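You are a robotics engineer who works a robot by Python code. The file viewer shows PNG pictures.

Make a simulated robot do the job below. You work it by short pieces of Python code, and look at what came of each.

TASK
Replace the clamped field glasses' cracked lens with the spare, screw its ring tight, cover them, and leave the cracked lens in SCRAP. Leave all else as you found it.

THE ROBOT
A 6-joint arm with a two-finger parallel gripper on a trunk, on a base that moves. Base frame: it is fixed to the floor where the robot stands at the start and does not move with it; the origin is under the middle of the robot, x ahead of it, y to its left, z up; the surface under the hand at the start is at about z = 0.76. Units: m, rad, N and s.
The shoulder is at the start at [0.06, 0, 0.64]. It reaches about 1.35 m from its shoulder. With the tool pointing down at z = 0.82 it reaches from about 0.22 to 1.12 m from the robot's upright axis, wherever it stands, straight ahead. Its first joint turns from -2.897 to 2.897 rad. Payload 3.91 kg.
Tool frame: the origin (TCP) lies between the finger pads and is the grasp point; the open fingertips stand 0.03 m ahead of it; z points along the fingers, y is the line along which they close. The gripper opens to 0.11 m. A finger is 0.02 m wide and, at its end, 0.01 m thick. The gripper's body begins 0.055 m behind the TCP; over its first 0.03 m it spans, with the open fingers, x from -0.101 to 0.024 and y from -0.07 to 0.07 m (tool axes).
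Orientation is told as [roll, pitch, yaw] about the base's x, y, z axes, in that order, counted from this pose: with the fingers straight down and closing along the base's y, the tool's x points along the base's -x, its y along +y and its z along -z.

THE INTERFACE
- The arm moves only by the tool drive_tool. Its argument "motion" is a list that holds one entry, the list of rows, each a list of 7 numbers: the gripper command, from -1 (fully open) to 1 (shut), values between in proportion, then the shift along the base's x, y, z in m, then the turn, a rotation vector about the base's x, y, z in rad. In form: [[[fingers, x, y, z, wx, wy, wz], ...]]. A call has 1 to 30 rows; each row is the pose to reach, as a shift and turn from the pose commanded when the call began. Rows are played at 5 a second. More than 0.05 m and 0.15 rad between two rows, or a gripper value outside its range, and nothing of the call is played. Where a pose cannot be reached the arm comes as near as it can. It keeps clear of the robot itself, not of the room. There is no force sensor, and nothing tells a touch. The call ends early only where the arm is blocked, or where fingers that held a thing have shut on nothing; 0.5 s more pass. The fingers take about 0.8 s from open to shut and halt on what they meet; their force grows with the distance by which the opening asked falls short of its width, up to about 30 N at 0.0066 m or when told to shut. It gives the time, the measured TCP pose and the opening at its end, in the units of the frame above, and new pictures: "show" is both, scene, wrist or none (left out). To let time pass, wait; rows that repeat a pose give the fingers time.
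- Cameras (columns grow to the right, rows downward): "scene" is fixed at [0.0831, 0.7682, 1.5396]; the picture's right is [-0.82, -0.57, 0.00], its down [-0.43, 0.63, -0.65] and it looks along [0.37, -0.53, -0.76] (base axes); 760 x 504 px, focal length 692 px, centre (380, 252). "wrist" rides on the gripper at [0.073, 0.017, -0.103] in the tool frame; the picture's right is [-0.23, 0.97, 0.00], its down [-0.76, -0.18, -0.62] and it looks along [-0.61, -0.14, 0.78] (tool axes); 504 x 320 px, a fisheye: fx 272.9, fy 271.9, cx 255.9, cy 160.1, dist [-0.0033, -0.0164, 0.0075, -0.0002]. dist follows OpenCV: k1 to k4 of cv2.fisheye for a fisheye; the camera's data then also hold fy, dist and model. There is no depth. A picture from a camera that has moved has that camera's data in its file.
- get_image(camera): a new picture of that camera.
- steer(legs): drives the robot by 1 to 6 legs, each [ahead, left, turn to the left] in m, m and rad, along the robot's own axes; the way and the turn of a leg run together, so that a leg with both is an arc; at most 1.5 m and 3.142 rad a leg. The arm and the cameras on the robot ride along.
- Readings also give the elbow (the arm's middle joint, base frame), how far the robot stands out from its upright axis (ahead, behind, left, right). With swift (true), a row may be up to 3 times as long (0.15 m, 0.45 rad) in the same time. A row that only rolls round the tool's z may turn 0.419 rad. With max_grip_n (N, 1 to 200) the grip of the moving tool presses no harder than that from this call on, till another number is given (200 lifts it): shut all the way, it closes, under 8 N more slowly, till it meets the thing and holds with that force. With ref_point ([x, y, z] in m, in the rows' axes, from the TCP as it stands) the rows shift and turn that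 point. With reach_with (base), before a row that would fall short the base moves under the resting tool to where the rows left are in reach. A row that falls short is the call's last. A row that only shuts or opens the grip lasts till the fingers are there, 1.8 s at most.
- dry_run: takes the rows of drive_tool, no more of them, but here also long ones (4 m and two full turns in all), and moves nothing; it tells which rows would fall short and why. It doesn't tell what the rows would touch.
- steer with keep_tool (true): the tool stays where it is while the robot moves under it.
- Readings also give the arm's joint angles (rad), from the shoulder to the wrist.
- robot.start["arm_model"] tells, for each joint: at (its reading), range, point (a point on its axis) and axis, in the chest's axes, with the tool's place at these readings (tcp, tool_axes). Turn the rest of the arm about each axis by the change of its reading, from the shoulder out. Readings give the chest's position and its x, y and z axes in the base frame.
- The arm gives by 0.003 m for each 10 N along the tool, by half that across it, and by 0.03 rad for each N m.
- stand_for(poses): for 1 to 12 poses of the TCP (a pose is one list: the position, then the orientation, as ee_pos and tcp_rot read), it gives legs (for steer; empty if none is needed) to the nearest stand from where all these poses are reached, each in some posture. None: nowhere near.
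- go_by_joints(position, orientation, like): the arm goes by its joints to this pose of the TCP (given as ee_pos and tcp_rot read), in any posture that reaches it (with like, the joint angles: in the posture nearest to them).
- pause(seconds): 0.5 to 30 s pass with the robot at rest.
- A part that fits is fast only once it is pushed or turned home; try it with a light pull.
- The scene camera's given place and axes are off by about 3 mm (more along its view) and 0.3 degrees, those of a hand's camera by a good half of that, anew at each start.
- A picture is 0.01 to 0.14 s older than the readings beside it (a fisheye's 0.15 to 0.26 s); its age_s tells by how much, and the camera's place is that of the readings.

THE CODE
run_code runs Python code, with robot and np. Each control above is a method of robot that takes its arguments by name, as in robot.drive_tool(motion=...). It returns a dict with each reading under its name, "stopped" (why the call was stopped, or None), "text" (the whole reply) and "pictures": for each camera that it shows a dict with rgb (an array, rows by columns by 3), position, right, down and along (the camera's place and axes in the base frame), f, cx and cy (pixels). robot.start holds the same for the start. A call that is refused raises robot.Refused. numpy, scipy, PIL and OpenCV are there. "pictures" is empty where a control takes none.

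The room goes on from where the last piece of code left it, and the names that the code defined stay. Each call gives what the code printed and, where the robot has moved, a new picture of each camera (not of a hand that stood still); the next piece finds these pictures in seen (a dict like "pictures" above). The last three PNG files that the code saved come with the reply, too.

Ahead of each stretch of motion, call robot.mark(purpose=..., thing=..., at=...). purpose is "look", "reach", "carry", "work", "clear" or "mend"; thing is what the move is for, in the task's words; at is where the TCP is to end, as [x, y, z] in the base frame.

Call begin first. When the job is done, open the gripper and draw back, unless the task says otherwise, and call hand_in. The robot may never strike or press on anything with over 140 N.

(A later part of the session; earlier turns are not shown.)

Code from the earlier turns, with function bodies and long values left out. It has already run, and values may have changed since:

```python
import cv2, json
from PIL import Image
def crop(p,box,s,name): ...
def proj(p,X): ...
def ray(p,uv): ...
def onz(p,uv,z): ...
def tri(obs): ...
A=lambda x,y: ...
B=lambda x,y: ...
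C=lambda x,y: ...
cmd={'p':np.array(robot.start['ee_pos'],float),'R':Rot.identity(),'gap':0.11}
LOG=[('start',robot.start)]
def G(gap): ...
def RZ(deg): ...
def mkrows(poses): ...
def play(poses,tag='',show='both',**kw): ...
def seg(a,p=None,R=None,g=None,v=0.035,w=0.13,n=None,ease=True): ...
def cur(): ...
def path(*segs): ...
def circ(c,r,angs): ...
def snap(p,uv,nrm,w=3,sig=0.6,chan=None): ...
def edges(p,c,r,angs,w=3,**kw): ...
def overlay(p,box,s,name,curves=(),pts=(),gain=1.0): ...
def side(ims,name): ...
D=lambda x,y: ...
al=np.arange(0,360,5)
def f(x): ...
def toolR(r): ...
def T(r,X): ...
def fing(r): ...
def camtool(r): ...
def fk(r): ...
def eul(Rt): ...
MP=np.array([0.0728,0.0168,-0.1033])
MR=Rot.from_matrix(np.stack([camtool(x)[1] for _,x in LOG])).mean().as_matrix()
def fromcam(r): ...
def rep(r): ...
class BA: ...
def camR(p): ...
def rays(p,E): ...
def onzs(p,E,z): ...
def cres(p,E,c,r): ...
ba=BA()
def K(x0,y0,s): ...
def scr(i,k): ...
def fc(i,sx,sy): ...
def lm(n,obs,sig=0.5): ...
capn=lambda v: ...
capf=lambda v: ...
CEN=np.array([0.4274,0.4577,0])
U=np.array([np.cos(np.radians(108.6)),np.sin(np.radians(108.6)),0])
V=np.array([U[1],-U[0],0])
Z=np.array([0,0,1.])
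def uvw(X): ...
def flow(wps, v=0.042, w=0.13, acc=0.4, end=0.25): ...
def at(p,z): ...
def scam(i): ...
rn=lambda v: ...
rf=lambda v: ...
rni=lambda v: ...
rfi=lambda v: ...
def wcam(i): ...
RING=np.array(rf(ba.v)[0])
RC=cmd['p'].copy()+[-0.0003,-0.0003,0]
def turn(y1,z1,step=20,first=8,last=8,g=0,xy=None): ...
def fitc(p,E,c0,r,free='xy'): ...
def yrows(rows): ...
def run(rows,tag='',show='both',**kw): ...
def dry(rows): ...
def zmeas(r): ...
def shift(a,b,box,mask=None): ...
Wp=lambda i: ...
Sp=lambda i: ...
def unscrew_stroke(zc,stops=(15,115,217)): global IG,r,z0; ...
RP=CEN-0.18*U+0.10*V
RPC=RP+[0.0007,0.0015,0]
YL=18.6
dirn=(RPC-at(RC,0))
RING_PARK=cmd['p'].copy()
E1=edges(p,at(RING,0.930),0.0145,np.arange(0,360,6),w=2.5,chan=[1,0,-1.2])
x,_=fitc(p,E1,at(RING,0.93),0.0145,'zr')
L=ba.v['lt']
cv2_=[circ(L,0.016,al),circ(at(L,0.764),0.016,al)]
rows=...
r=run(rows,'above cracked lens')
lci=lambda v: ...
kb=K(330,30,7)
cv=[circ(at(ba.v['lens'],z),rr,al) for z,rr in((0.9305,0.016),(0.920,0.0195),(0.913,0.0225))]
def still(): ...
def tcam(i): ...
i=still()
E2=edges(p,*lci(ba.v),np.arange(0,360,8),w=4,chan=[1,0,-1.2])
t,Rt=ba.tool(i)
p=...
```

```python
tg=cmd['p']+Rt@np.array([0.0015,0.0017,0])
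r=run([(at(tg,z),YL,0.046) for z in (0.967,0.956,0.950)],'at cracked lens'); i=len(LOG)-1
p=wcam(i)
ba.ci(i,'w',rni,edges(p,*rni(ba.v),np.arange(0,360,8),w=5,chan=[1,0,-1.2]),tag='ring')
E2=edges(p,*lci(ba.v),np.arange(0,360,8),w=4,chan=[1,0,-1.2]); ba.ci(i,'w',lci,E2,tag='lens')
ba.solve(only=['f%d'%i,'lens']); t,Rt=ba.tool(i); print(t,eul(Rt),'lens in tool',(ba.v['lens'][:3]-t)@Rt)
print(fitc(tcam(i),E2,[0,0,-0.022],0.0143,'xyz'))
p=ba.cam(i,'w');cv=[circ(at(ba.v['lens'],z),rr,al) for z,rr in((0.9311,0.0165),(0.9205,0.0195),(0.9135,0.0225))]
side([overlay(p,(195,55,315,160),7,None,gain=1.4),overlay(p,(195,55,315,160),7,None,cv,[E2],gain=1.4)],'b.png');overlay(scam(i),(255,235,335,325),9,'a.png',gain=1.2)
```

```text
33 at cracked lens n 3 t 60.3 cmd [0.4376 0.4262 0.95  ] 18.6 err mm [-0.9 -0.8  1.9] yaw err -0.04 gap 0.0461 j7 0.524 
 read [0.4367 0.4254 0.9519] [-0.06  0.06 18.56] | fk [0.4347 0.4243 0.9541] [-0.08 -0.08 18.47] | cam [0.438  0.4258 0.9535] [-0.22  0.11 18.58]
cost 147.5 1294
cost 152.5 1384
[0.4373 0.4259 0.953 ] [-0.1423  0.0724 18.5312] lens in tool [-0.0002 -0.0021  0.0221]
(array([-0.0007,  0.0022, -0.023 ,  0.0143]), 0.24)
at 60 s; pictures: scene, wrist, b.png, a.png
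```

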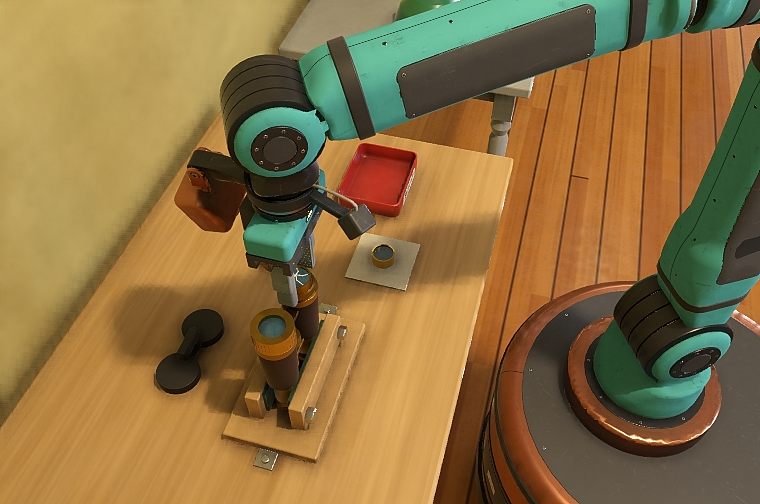

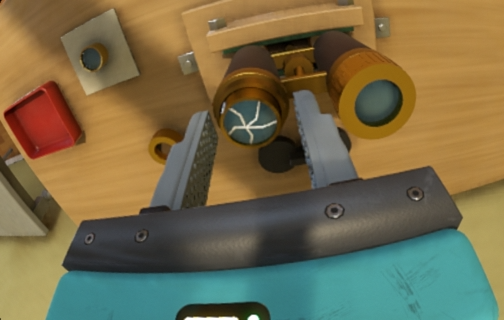

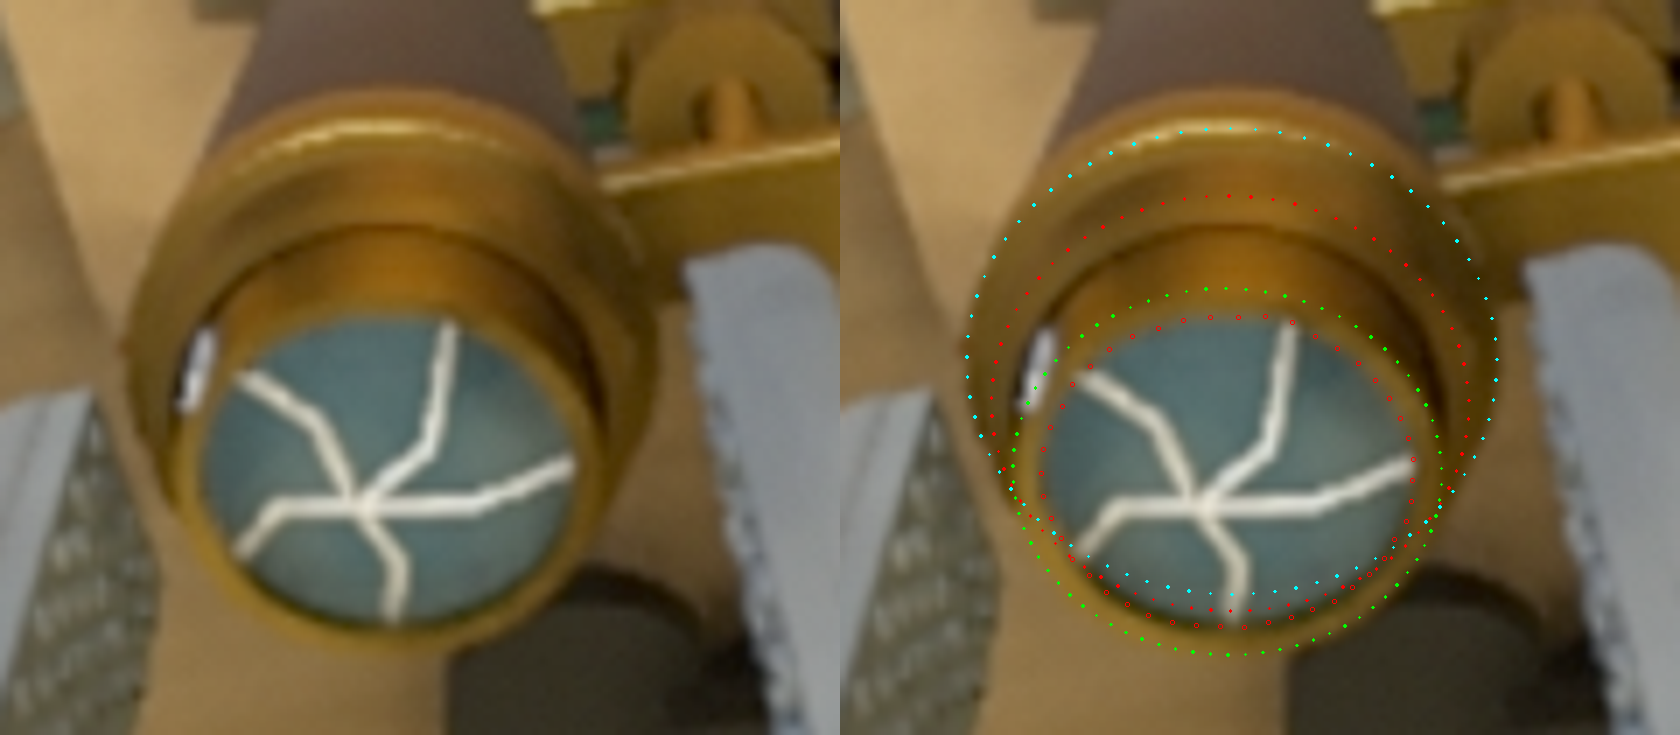

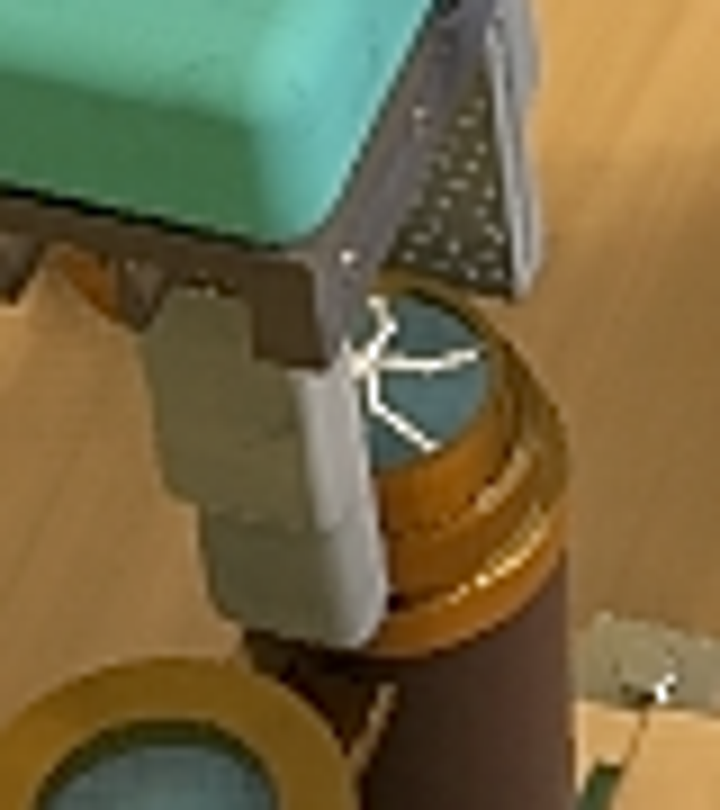

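```python
tg=cmd['p']+Rt@np.array([-0.0003,-0.0018,0])
r=run([(tg,YL,0.042),(tg,YL,0)],'grip cracked lens',max_grip_n=12); i=len(LOG)-1; ICL=i; LENS_CMD=cmd['p'].copy()
def lens_in_tool(i,z=-0.022,c=(0,0),free='xy'):
    p=tcam(i); x=np.array([*c,z,0.0143])
    for w in (7,3):
        E=edges(p,x[:3],0.0143,np.arange(0,360,6),w=w,chan=[1,0,-1.2]); x,e=fitc(p,E,x[:3],0.0143,free)
    return x,e
print(lens_in_tool(i),lens_in_tool(i,free='xyz'))
assert 0.028<r['finger_gap']<0.035
TRAY=np.mean([onz(ba.cam(0,'s'),q,0.79) for q in((338,191),(400,207),(418,151),(360,142))],0);print(TRAY,uvw(TRAY))
robot.mark(purpose='carry',thing='cracked lens',at=list(at(TRAY,0.806)))
r=run([(at(tg,z),YL,0) for z in (0.954,0.960,0.969,0.980)],'lift cracked lens'); i=len(LOG)-1
print(lens_in_tool(i),lens_in_tool(i,free='xyz'))
side([overlay(Wp(j),(195,35,315,160),7,None,gain=1.4) for j in (i-1,i)],'b.png');overlay(scam(i),(255,235,335,325),10,'a.png',gain=1.2)
```

```text
34 grip cracked lens n 2 t 61.8 cmd [0.4385 0.4246 0.95  ] 18.6 err mm [-0.2 -0.7  1.5] yaw err 0.08 gap 0.0322 j7 0.522 
 read [0.4383 0.4239 0.9515] [-0.06 -0.29 18.68] | fk [0.4348 0.4233 0.9541] [-0.03 -0.26 18.54] | cam [0.4388 0.4239 0.9528] [-0.27 -0.08 18.52]
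(array([-0.0002,  0.    , -0.022 ,  0.0143]), 0.27) (array([-0.0001,  0.    , -0.022 ,  0.0143]), 0.27)
[0.5471 0.1042 0.79  ] [-0.3732  0.0007  0.79  ]
35 lift cracked lens n 4 t 63.0 cmd [0.4385 0.4246 0.98  ] 18.6 err mm [-0.1 -0.9  1.9] yaw err 0.08 gap 0.0322 j7 0.52 
 read [0.4384 0.4237 0.9819] [-0.06 -0.17 18.68] | fk [0.435  0.4235 0.9848] [-0.07 -0.21 18.65] | cam [0.44   0.4239 0.9833] [-0.32  0.03 18.64]
(array([-0.0001, -0.    , -0.022 ,  0.0143]), 0.31) (array([ 0.0001, -0.0001, -0.0216,  0.0143]), 0.31)
at 63 s; pictures: scene, wrist, b.png, a.png
```

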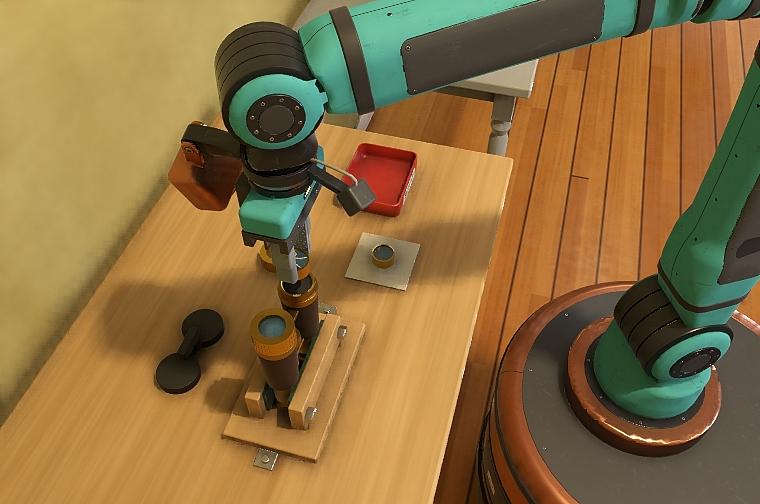

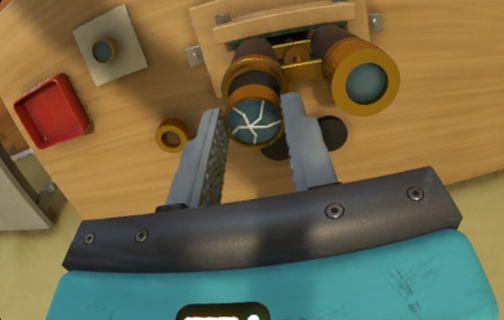

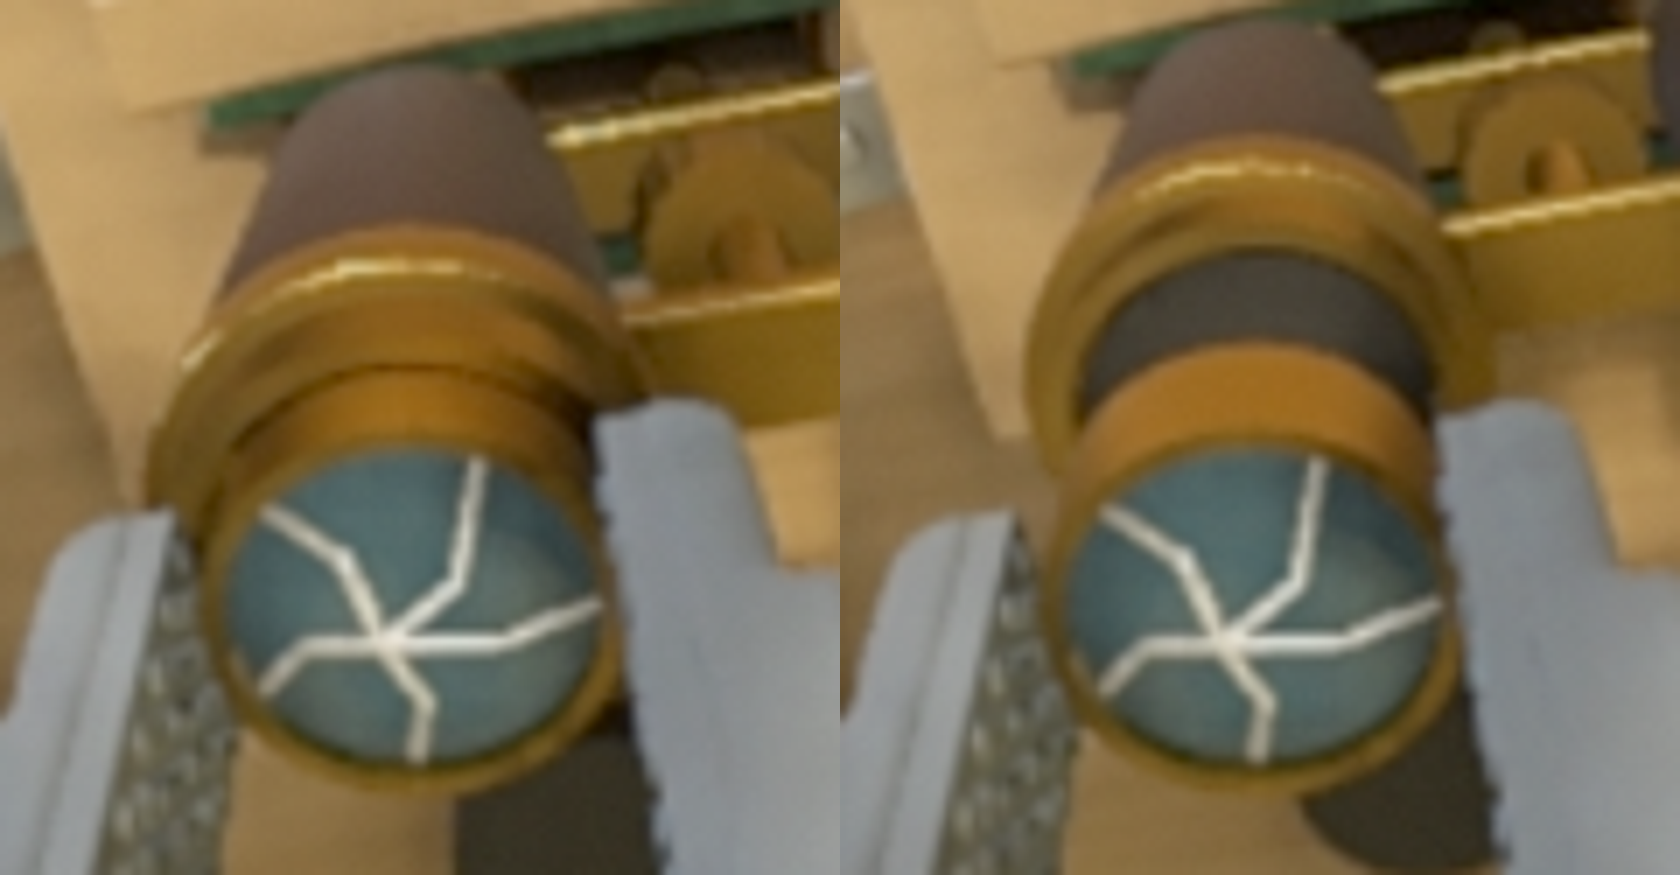

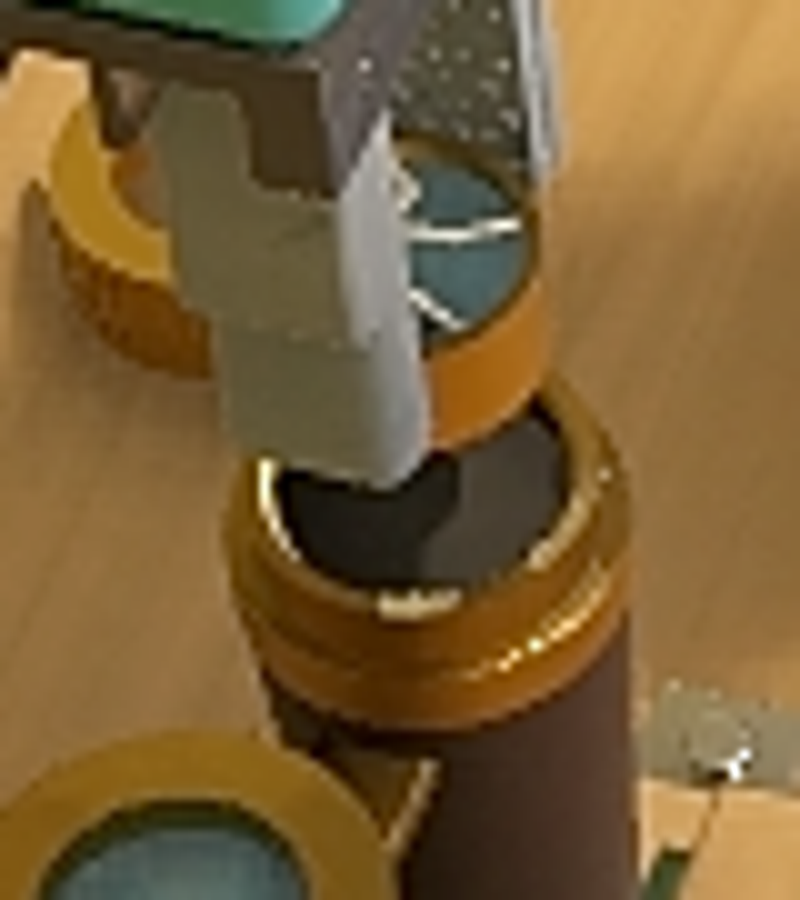

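```python
p=tcam(35);E=edges(p,[0,0,-0.038],0.0163,np.arange(-20,50,4),w=4);print('lens bottom',fitc(p,E,[0,0,-0.038],0.0163,'z'))
def W(u,v,z): return CEN+u*U+v*V+z*Z
def ortho(p,fn,nx,ny):
    xx,yy=np.meshgrid(np.linspace(0,1,nx),np.linspace(0,1,ny)); X=fn(xx.reshape(-1,1),yy.reshape(-1,1))
    uv=proj(p,X).reshape(ny,nx,2).astype(np.float32)-0.5
    return Image.fromarray(cv2.remap(np.asarray(p['rgb']).astype(np.uint8),uv[...,0],uv[...,1],cv2.INTER_CUBIC))
ps=scam(35); ps['rgb']=np.mean([Sp(j)['rgb'] for j in (1,2,3,4,30,31,32,33,34,35)],0)
side([ortho(q,lambda x,y:W(-0.29-0.17*x,0.085-0.17*y,0.792),510,510) for q in (ps,wcam(35),ba.cam(0,'w'))],'a.png')
side([ortho(ps,lambda x,y:W(-0.30-0.14*x,-0.046+k*(x-0.5),0.80-0.05*y),700,250) for k in (0,0.006)],'b.png')
```

```text
lens bottom (array([ 0.    ,  0.    , -0.0369,  0.0163]), 0.17)
cost 156.9 1402
at 63 s; pictures: a.png, b.png
```

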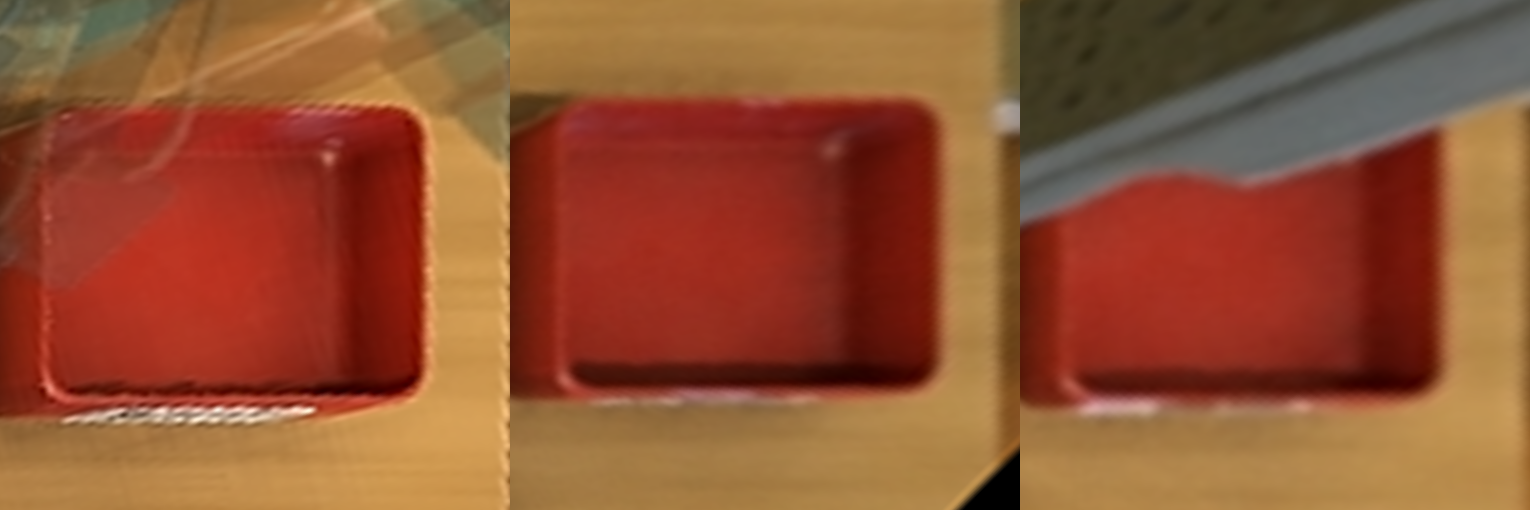

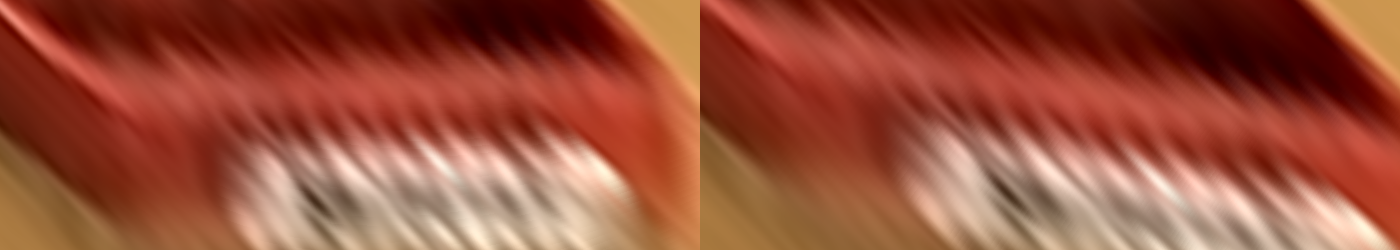

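```python
TR=W(-0.37,-0.012,0); TRC=TR+[0.0007,0.0015,0]; a=at(cmd['p'],0); d=TRC-a
robot.mark(purpose='carry',thing='cracked lens',at=list(at(TR,0.802)))
r=run(flow([(at(a+0.3*d,0.975),YL,0),(at(a+0.8*d,0.89),YL,0),(at(TRC,0.84),YL,0),(at(TRC,0.812),YL,0)]),'over tray'); i=len(LOG)-1
p=wcam(i);print(lens_in_tool(i))
overlay(p,(60,0,460,220),3.5,'a.png',gain=1.3)
ortho(p,lambda x,y:W(-0.30-0.14*x,-0.046,0.80-0.05*y),700,250).save('b.png')
```

```text
36 over tray n 12 t 66.7 cmd [0.5347 0.1047 0.812 ] 18.6 err mm [-0.4 -2.2  3.4] yaw err 0.08 gap 0.0322 j7 -0.108 
 read [0.5343 0.1025 0.8154] [-0.06 -0.17 18.68] | fk [0.5331 0.103  0.8161] [-0.06 -0.2  18.56] | cam [0.5349 0.1029 0.8149] [-0.14 -0.03 18.44]
cost 163.2 1420
(array([-0.0004, -0.    , -0.022 ,  0.0143]), 0.52)
at 67 s; pictures: scene, wrist, a.png, b.png
```

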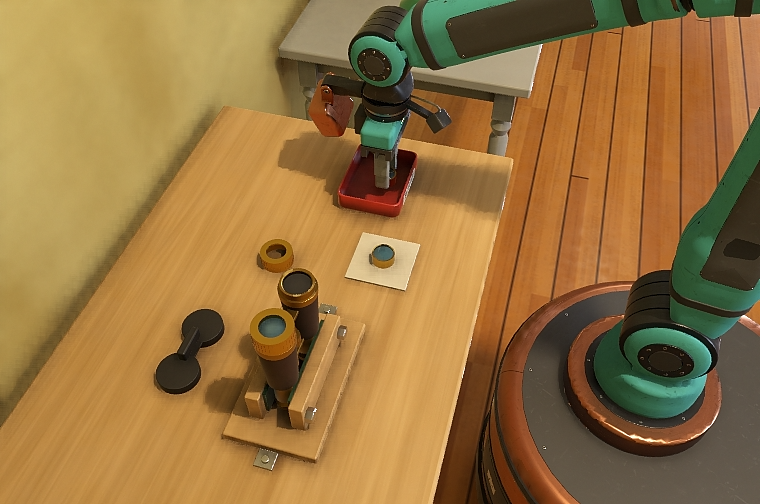

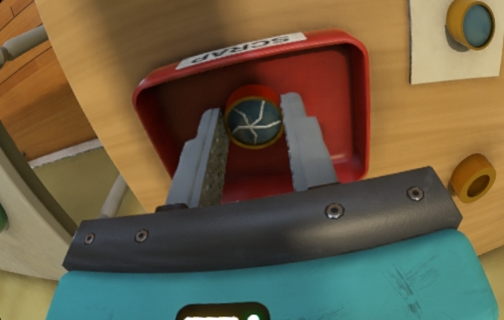

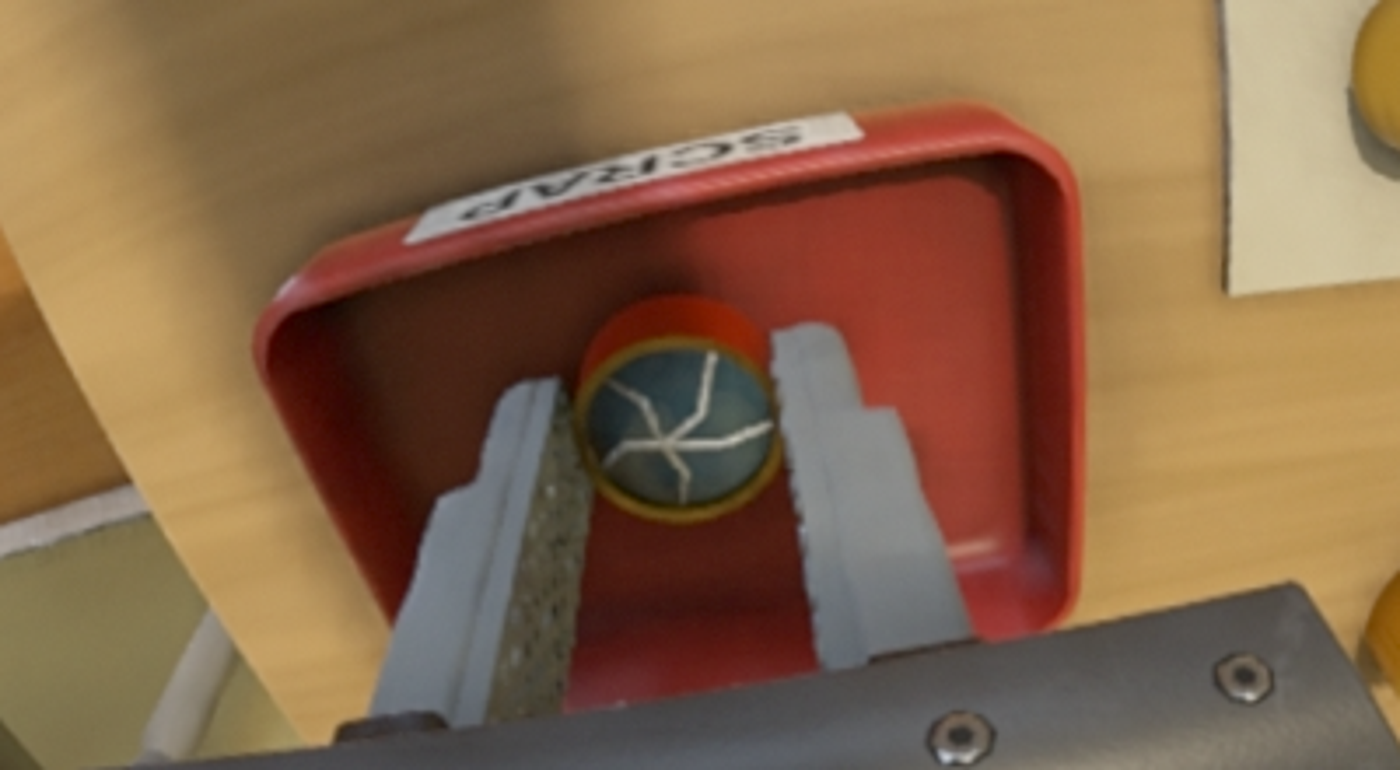

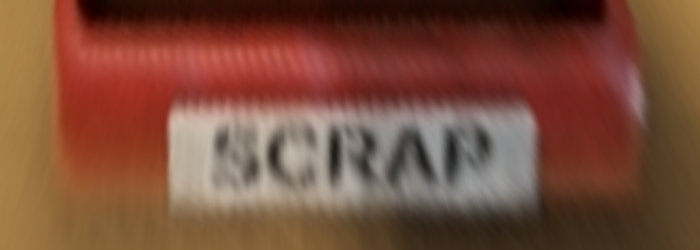

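```python
r=run([(at(TRC,z),YL,0) for z in (0.805,0.8005,0.7982)],'lens in tray');print(zmeas(r),lens_in_tool(len(LOG)-1))
robot.mark(purpose='clear',thing='cracked lens',at=list(at(TR,0.84)))
r=run([(cmd['p'],YL,0.048)],'lens released');print(zmeas(r),lens_in_tool(len(LOG)-1))
ba.add('sp',[0.451,0.233,0.780,0.0143],[1,1,1,0.0002]); sci=lambda v:(v['sp'][:3],v['sp'][3])
for j in (33,35,36):
    ba.ci(j,'w',sci,edges(ba.cam(j,'w'),*sci(ba.v),np.arange(0,360,10),w=4,chan=[1,0,-1.2]),tag='sp')
ba.ci(36,'s',sci,edges(scam(36),*sci(ba.v),np.arange(0,360,10),w=2.5,chan=[1,0,-1.2]),tag='sp')
ba.solve(only=['sp','f35','f36']);ba.show('sp'); SP=ba.v['sp'][:3].copy(); assert np.linalg.norm(SP-[0.451,0.233,0.780])<0.005
SPC=at(SP,0)+[0.0004,0.0015,0]; d=SPC-TRC
robot.mark(purpose='reach',thing='spare lens',at=list(at(SP,0.802)))
r=run(flow([(at(TRC,0.832),YL,0.048),(at(TRC+0.25*d,0.852),YL,0.048),(at(TRC+0.8*d,0.848),YL,0.048),(at(SPC,0.820),YL,0.048)]),'above spare'); i=len(LOG)-1
p=wcam(i); ba.ci(i,'w',sci,edges(p,*sci(ba.v),np.arange(0,360,8),w=7,chan=[1,0,-1.2]),tag='sp'); ba.solve(only=['sp','f%d'%i]); ba.show('sp')
t,Rt=ba.tool(i); lt=(ba.v['sp'][:3]-t)@Rt; print(t,lt,lens_in_tool(i,-lt[2],(lt[0],-lt[1]),'xyz'))
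overlay(ba.cam(i,'w'),(160,20,360,180),5,'a.png',[circ(*sci(ba.v),al)],gain=1.2)
```

```text
37 lens in tray n 3 t 67.6 cmd [0.5347 0.1047 0.7982] 18.6 err mm [-0.7 -1.5  4.1] yaw err 0.08 gap 0.0322 j7 -0.108 
 read [0.534  0.1032 0.8023] [-0.06 -0.17 18.68] | fk [0.5327 0.1035 0.8038] [-0.06 -0.2  18.62] | cam [0.535  0.1032 0.8029] [-0.2   0.01 18.6 ]
0.802590370793029 (array([-0.0004, -0.    , -0.022 ,  0.0143]), 0.53)
38 lens released n 1 t 68.2 cmd [0.5347 0.1047 0.7982] 18.6 err mm [-1.  -2.2  1.4] yaw err 0.08 gap 0.0483 j7 -0.108 
 read [0.5337 0.1025 0.7996] [ 0.06 -0.17 18.68] | fk [0.5326 0.1029 0.8012] [-0.05 -0.09 18.56] | cam [0.5348 0.1033 0.8008] [-0.2   0.03 18.54]
0.8001118182204666 (array([-0.0018, -0.0001, -0.022 ,  0.0143]), 0.36)
cost 186.9 1568
sp [0.4516 0.2337 0.7792 0.014 ] +- [0.3 0.3 0.4 0.1]
39 above spare n 8 t 70.4 cmd [0.452  0.2352 0.82  ] 18.6 err mm [-0.1 -1.9  2.7] yaw err 0.08 gap 0.0483 j7 0.216 
 read [0.4519 0.2333 0.8227] [-0.06 -0.17 18.68] | fk [0.4497 0.2327 0.8239] [-0.11 -0.03 18.58] | cam [0.4534 0.2335 0.8233] [-0.3  -0.01 18.54]
cost 192.1 1586
cost 194.6 1631
sp [0.4516 0.2337 0.7793 0.0141] +- [0.2 0.2 0.2 0.1]
[0.453  0.2337 0.8224] [0.0013 0.0006 0.0431] (array([ 0.0013, -0.0005, -0.0433,  0.0143]), 0.14)
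at 70 s; pictures: scene, wrist, a.png
```

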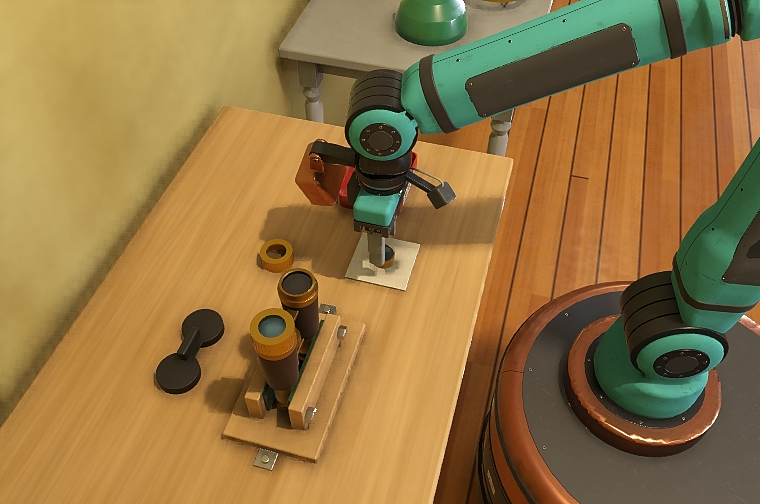

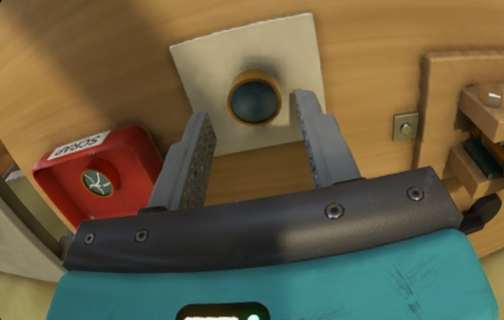

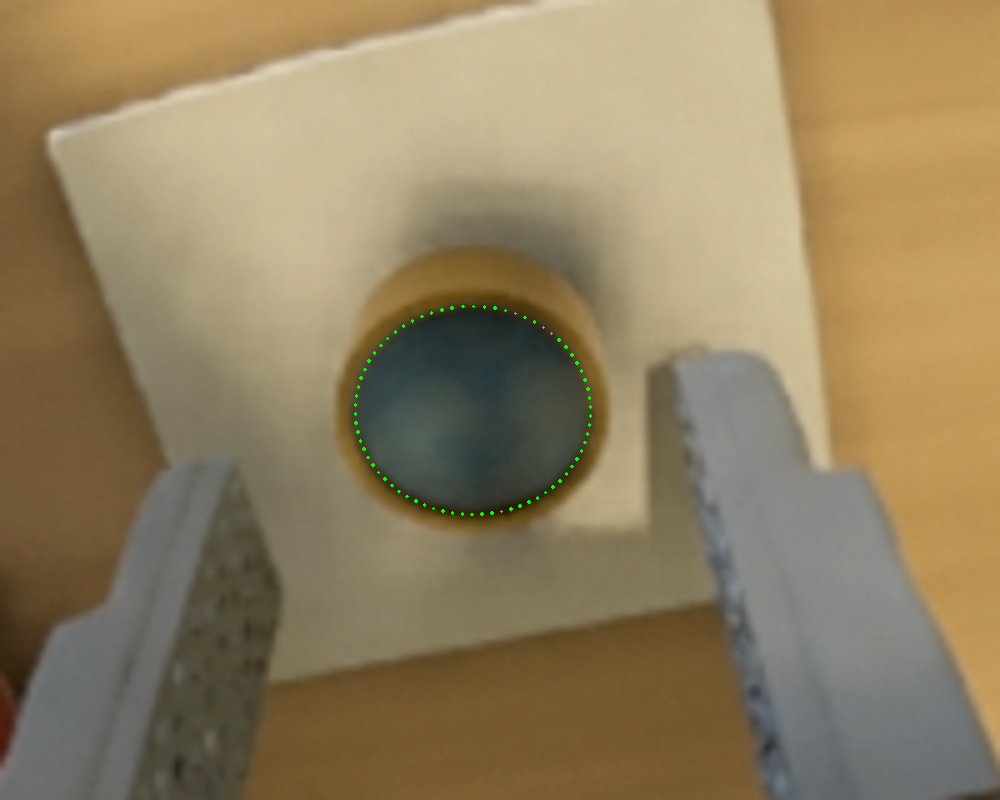

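```python
tg=cmd['p']+Rt@np.array([0.0008,0.0,0])
r=run([(at(tg,z),YL,0.045) for z in (0.810,0.803,0.7993)],'at spare'); i=len(LOG)-1
zt=zmeas(r)-0.0004-0.7793; x,e=lens_in_tool(i,-zt); print(zt,x,e,lens_in_tool(i,free='xyz'))
if abs(x[0])<0.0015 and abs(x[1])<0.002 and 0.0212<zt<0.0238:
    r=run([(cmd['p'],YL,0)],'grip spare',max_grip_n=12); i=len(LOG)-1; print(zmeas(r),lens_in_tool(i),lens_in_tool(i,free='xyz'))
side([overlay(Wp(j),(195,35,315,160),6,None,gain=1.3) for j in (35,i)],'b.png')
```

```text
40 at spare n 3 t 71.4 cmd [0.4512 0.235  0.7993] 18.6 err mm [ 0.1 -2.   2.9] yaw err 0.02 gap 0.0448 j7 0.218 
 read [0.4513 0.233  0.8022] [-0.11  0.06 18.62] | fk [0.4497 0.2339 0.8034] [-0.06 -0.02 18.56] | cam [0.4524 0.234  0.8015] [-0.25  0.03 18.55]
0.02224904115478865 [ 0.001   0.001  -0.0222  0.0143] 0.15 (array([ 0.0015,  0.0009, -0.0213,  0.0143]), 0.14)
41 grip spare n 1 t 72.4 cmd [0.4512 0.235  0.7993] 18.6 err mm [-0.  -2.2  2.5] yaw err 0.02 gap 0.0323 j7 0.218 
 read [0.4512 0.2328 0.8018] [-0.11  0.17 18.62] | fk [0.4495 0.2338 0.8034] [-0.07  0.04 18.56] | cam [0.4509 0.2339 0.8009] [-0.17  0.26 18.5 ]
0.8016093263524812 (array([-0.0001,  0.0002, -0.022 ,  0.0143]), 0.23) (array([ 0.0013, -0.0001, -0.0194,  0.0143]), 0.22)
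at 72 s; pictures: scene, wrist, b.png
```

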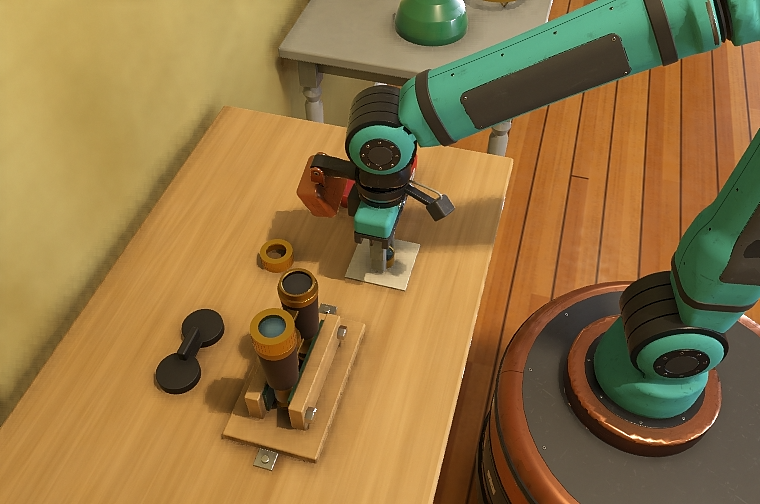

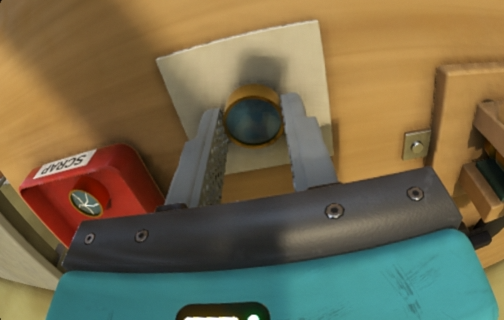

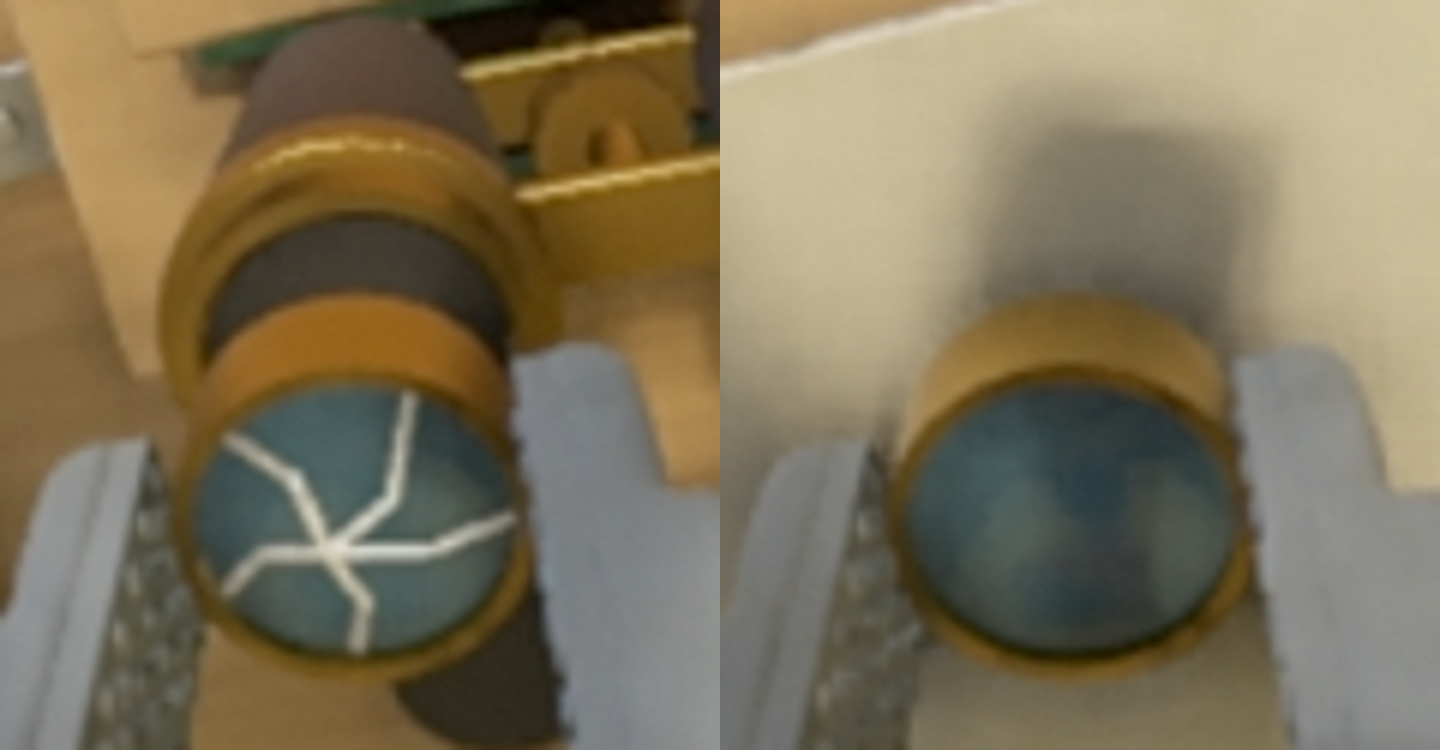

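```python
a=at(cmd['p'],0); LC=at(LENS_CMD,0)+[0.0003,0.0006,0]; d=LC-a
robot.mark(purpose='carry',thing='spare lens',at=list(at(RING,0.953)))
r=run(flow([(at(a,0.83),YL,0),(at(a+0.2*d,0.925),YL,0),(at(a+0.65*d,0.988),YL,0),(at(a+0.98*d,0.982),YL,0),(at(LC,0.961),YL,0)]),'spare over seat'); i=len(LOG)-1
def locate(i):
    p=wcam(i); ba.obs=[o for o in ba.obs if not(o[1]==i and o[-1]=='ring')]
    E=edges(p,*rni(ba.v),np.arange(0,360,8),w=7,chan=[1,0,-1.2]); x,_=fitc(p,E,*rni(ba.v)); E=edges(p,x[:3],x[3],np.arange(0,360,8),w=2.5,chan=[1,0,-1.2])
    ba.ci(i,'w',rni,E,tag='ring'); ba.solve(only=['f%d'%i]); t,Rt=ba.tool(i); s=(at(rf(ba.v)[0],0.9205)-t)@Rt
    print(i,'tool',t,eul(Rt).round(2),'seat in tool',s); return s,Rt
for j in (34,35,i): s,Rt=locate(j)
print(lens_in_tool(i))
RING=np.array(rf(ba.v)[0])
cv=[circ(at(RING,z),rr,al) for z,rr in((0.9205,0.0175),(0.9135,0.0228))]
side([overlay(ba.cam(j,'w'),(205,45,305,160),6,None,cv,gain=1.3) for j in (34,35,i)],'b.png');overlay(scam(i),(255,235,335,325),10,'a.png',gain=1.2)
```

```text
42 spare over seat n 11 t 75.7 cmd [0.4388 0.4252 0.961 ] 18.6 err mm [-0.3  0.2  1.9] yaw err -0.09 gap 0.0323 j7 0.522 
 read [0.4385 0.4254 0.9629] [-0.23  0.23 18.51] | fk [0.4366 0.4244 0.9649] [-0.2   0.12 18.53] | cam [0.4405 0.4264 0.9634] [-0.31  0.32 18.53]
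cost 197.6 1649
cost 198.7 1694
34 tool [0.4378 0.424  0.9521] [-0.13 -0.13 18.58] seat in tool [-0.0007 -0.0004  0.0316]
cost 198.7 1694
cost 216.1 1739
35 tool [0.4375 0.4232 0.9813] [-0.15 -0.06 18.69] seat in tool [-0.0013  0.0002  0.0608]
cost 218.0 1757
cost 228.3 1802
42 tool [0.4382 0.426  0.9629] [-0.27  0.28 18.56] seat in tool [ 0.     -0.0021  0.0424]
(array([-0.    ,  0.0002, -0.022 ,  0.0143]), 0.19)
at 76 s; pictures: scene, wrist, b.png, a.png
```

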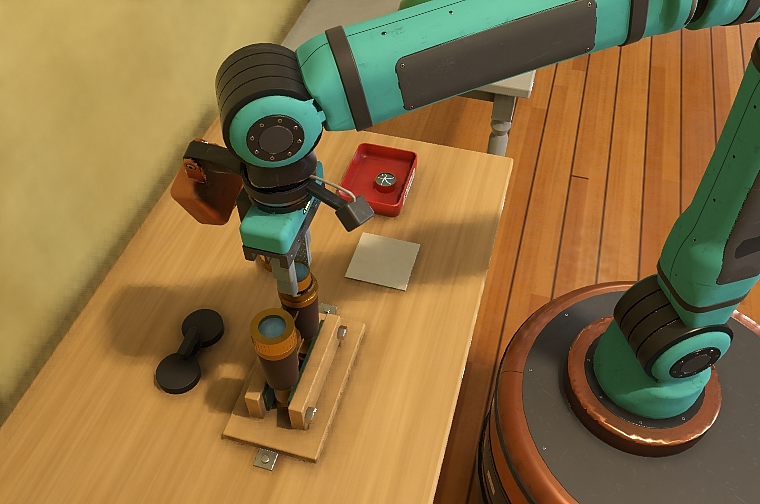

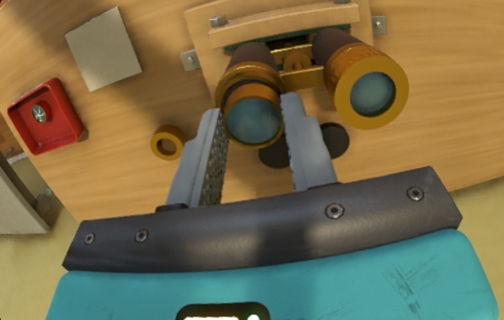

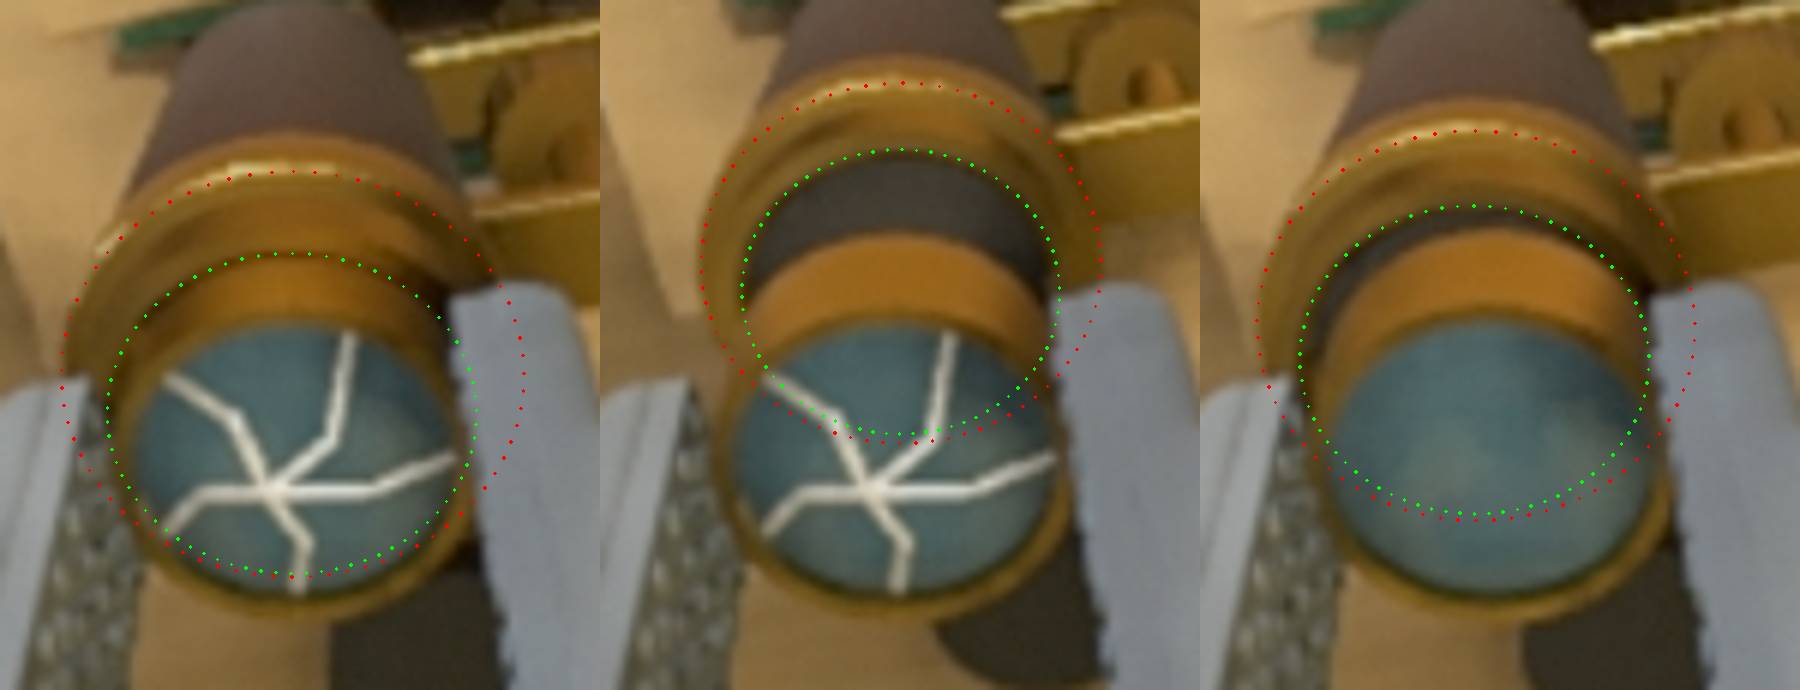

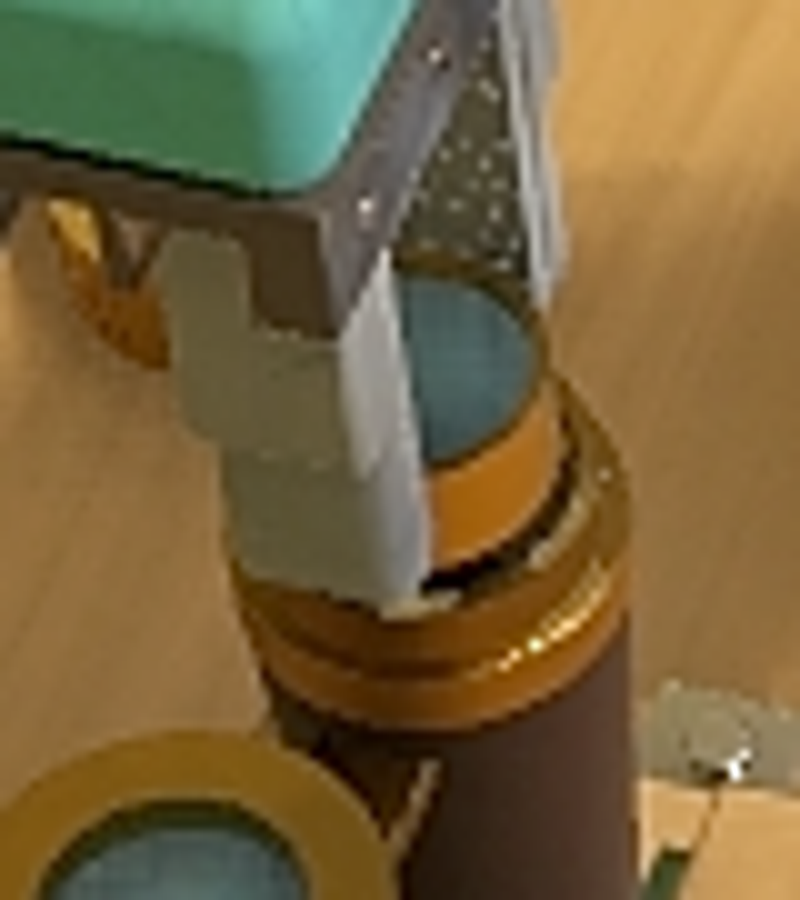

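```python
tg=cmd['p']+Rt@np.array([0.0001,-0.0016,0])
r=run([(at(tg,0.958),YL,0)],'spare centred'); i=len(LOG)-1; s,Rt=locate(i)
if abs(s[0]+0.0002)<0.0008 and abs(s[1]+0.0002)<0.0008:
    r=run([(at(tg,z),YL,0) for z in (0.9545,0.951,0.9483)],'spare seated'); i=len(LOG)-1; s,Rt=locate(i); print(zmeas(r),lens_in_tool(i))
side([overlay(ba.cam(j,'w'),(205,45,305,160),6,None,gain=1.3) for j in (34,i)],'b.png');side([overlay(scam(j),(265,245,335,325),10,None,gain=1.2) for j in (34,i)],'a.png')
```

```text
43 spare centred n 1 t 76.3 cmd [0.4392 0.4236 0.958 ] 18.6 err mm [-2.1 -0.7  2.4] yaw err -0.09 gap 0.0323 j7 0.52 
 read [0.4371 0.4229 0.9604] [-0.23  0.23 18.51] | fk [0.4368 0.4228 0.9628] [-0.13  0.02 18.53] | cam [0.4377 0.4234 0.962 ] [-0.32  0.4  18.58]
cost 235.6 1820
cost 245.0 1865
43 tool [0.4382 0.4247 0.9615] [-0.21  0.22 18.56] seat in tool [-0.0004 -0.0009  0.041 ]
44 spare seated n 3 t 77.4 cmd [0.4392 0.4236 0.9483] 18.6 err mm [-0.4  0.1  2. ] yaw err 0.08 gap 0.0323 j7 0.518 
 read [0.4388 0.4237 0.9503] [-0.23  0.   18.68] | fk [0.4372 0.4231 0.9523] [-0.08 -0.06 18.64] | cam [0.4399 0.4235 0.9509] [-0.19  0.23 18.48]
cost 248.7 1883
cost 263.7 1928
44 tool [0.4399 0.4251 0.9516] [-0.15  0.09 18.63] seat in tool [ 0.0015 -0.0008  0.0311]
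0.9507077099847946 (array([-0.0001,  0.0002, -0.022 ,  0.0143]), 0.19)
at 77 s; pictures: scene, wrist, b.png, a.png
```

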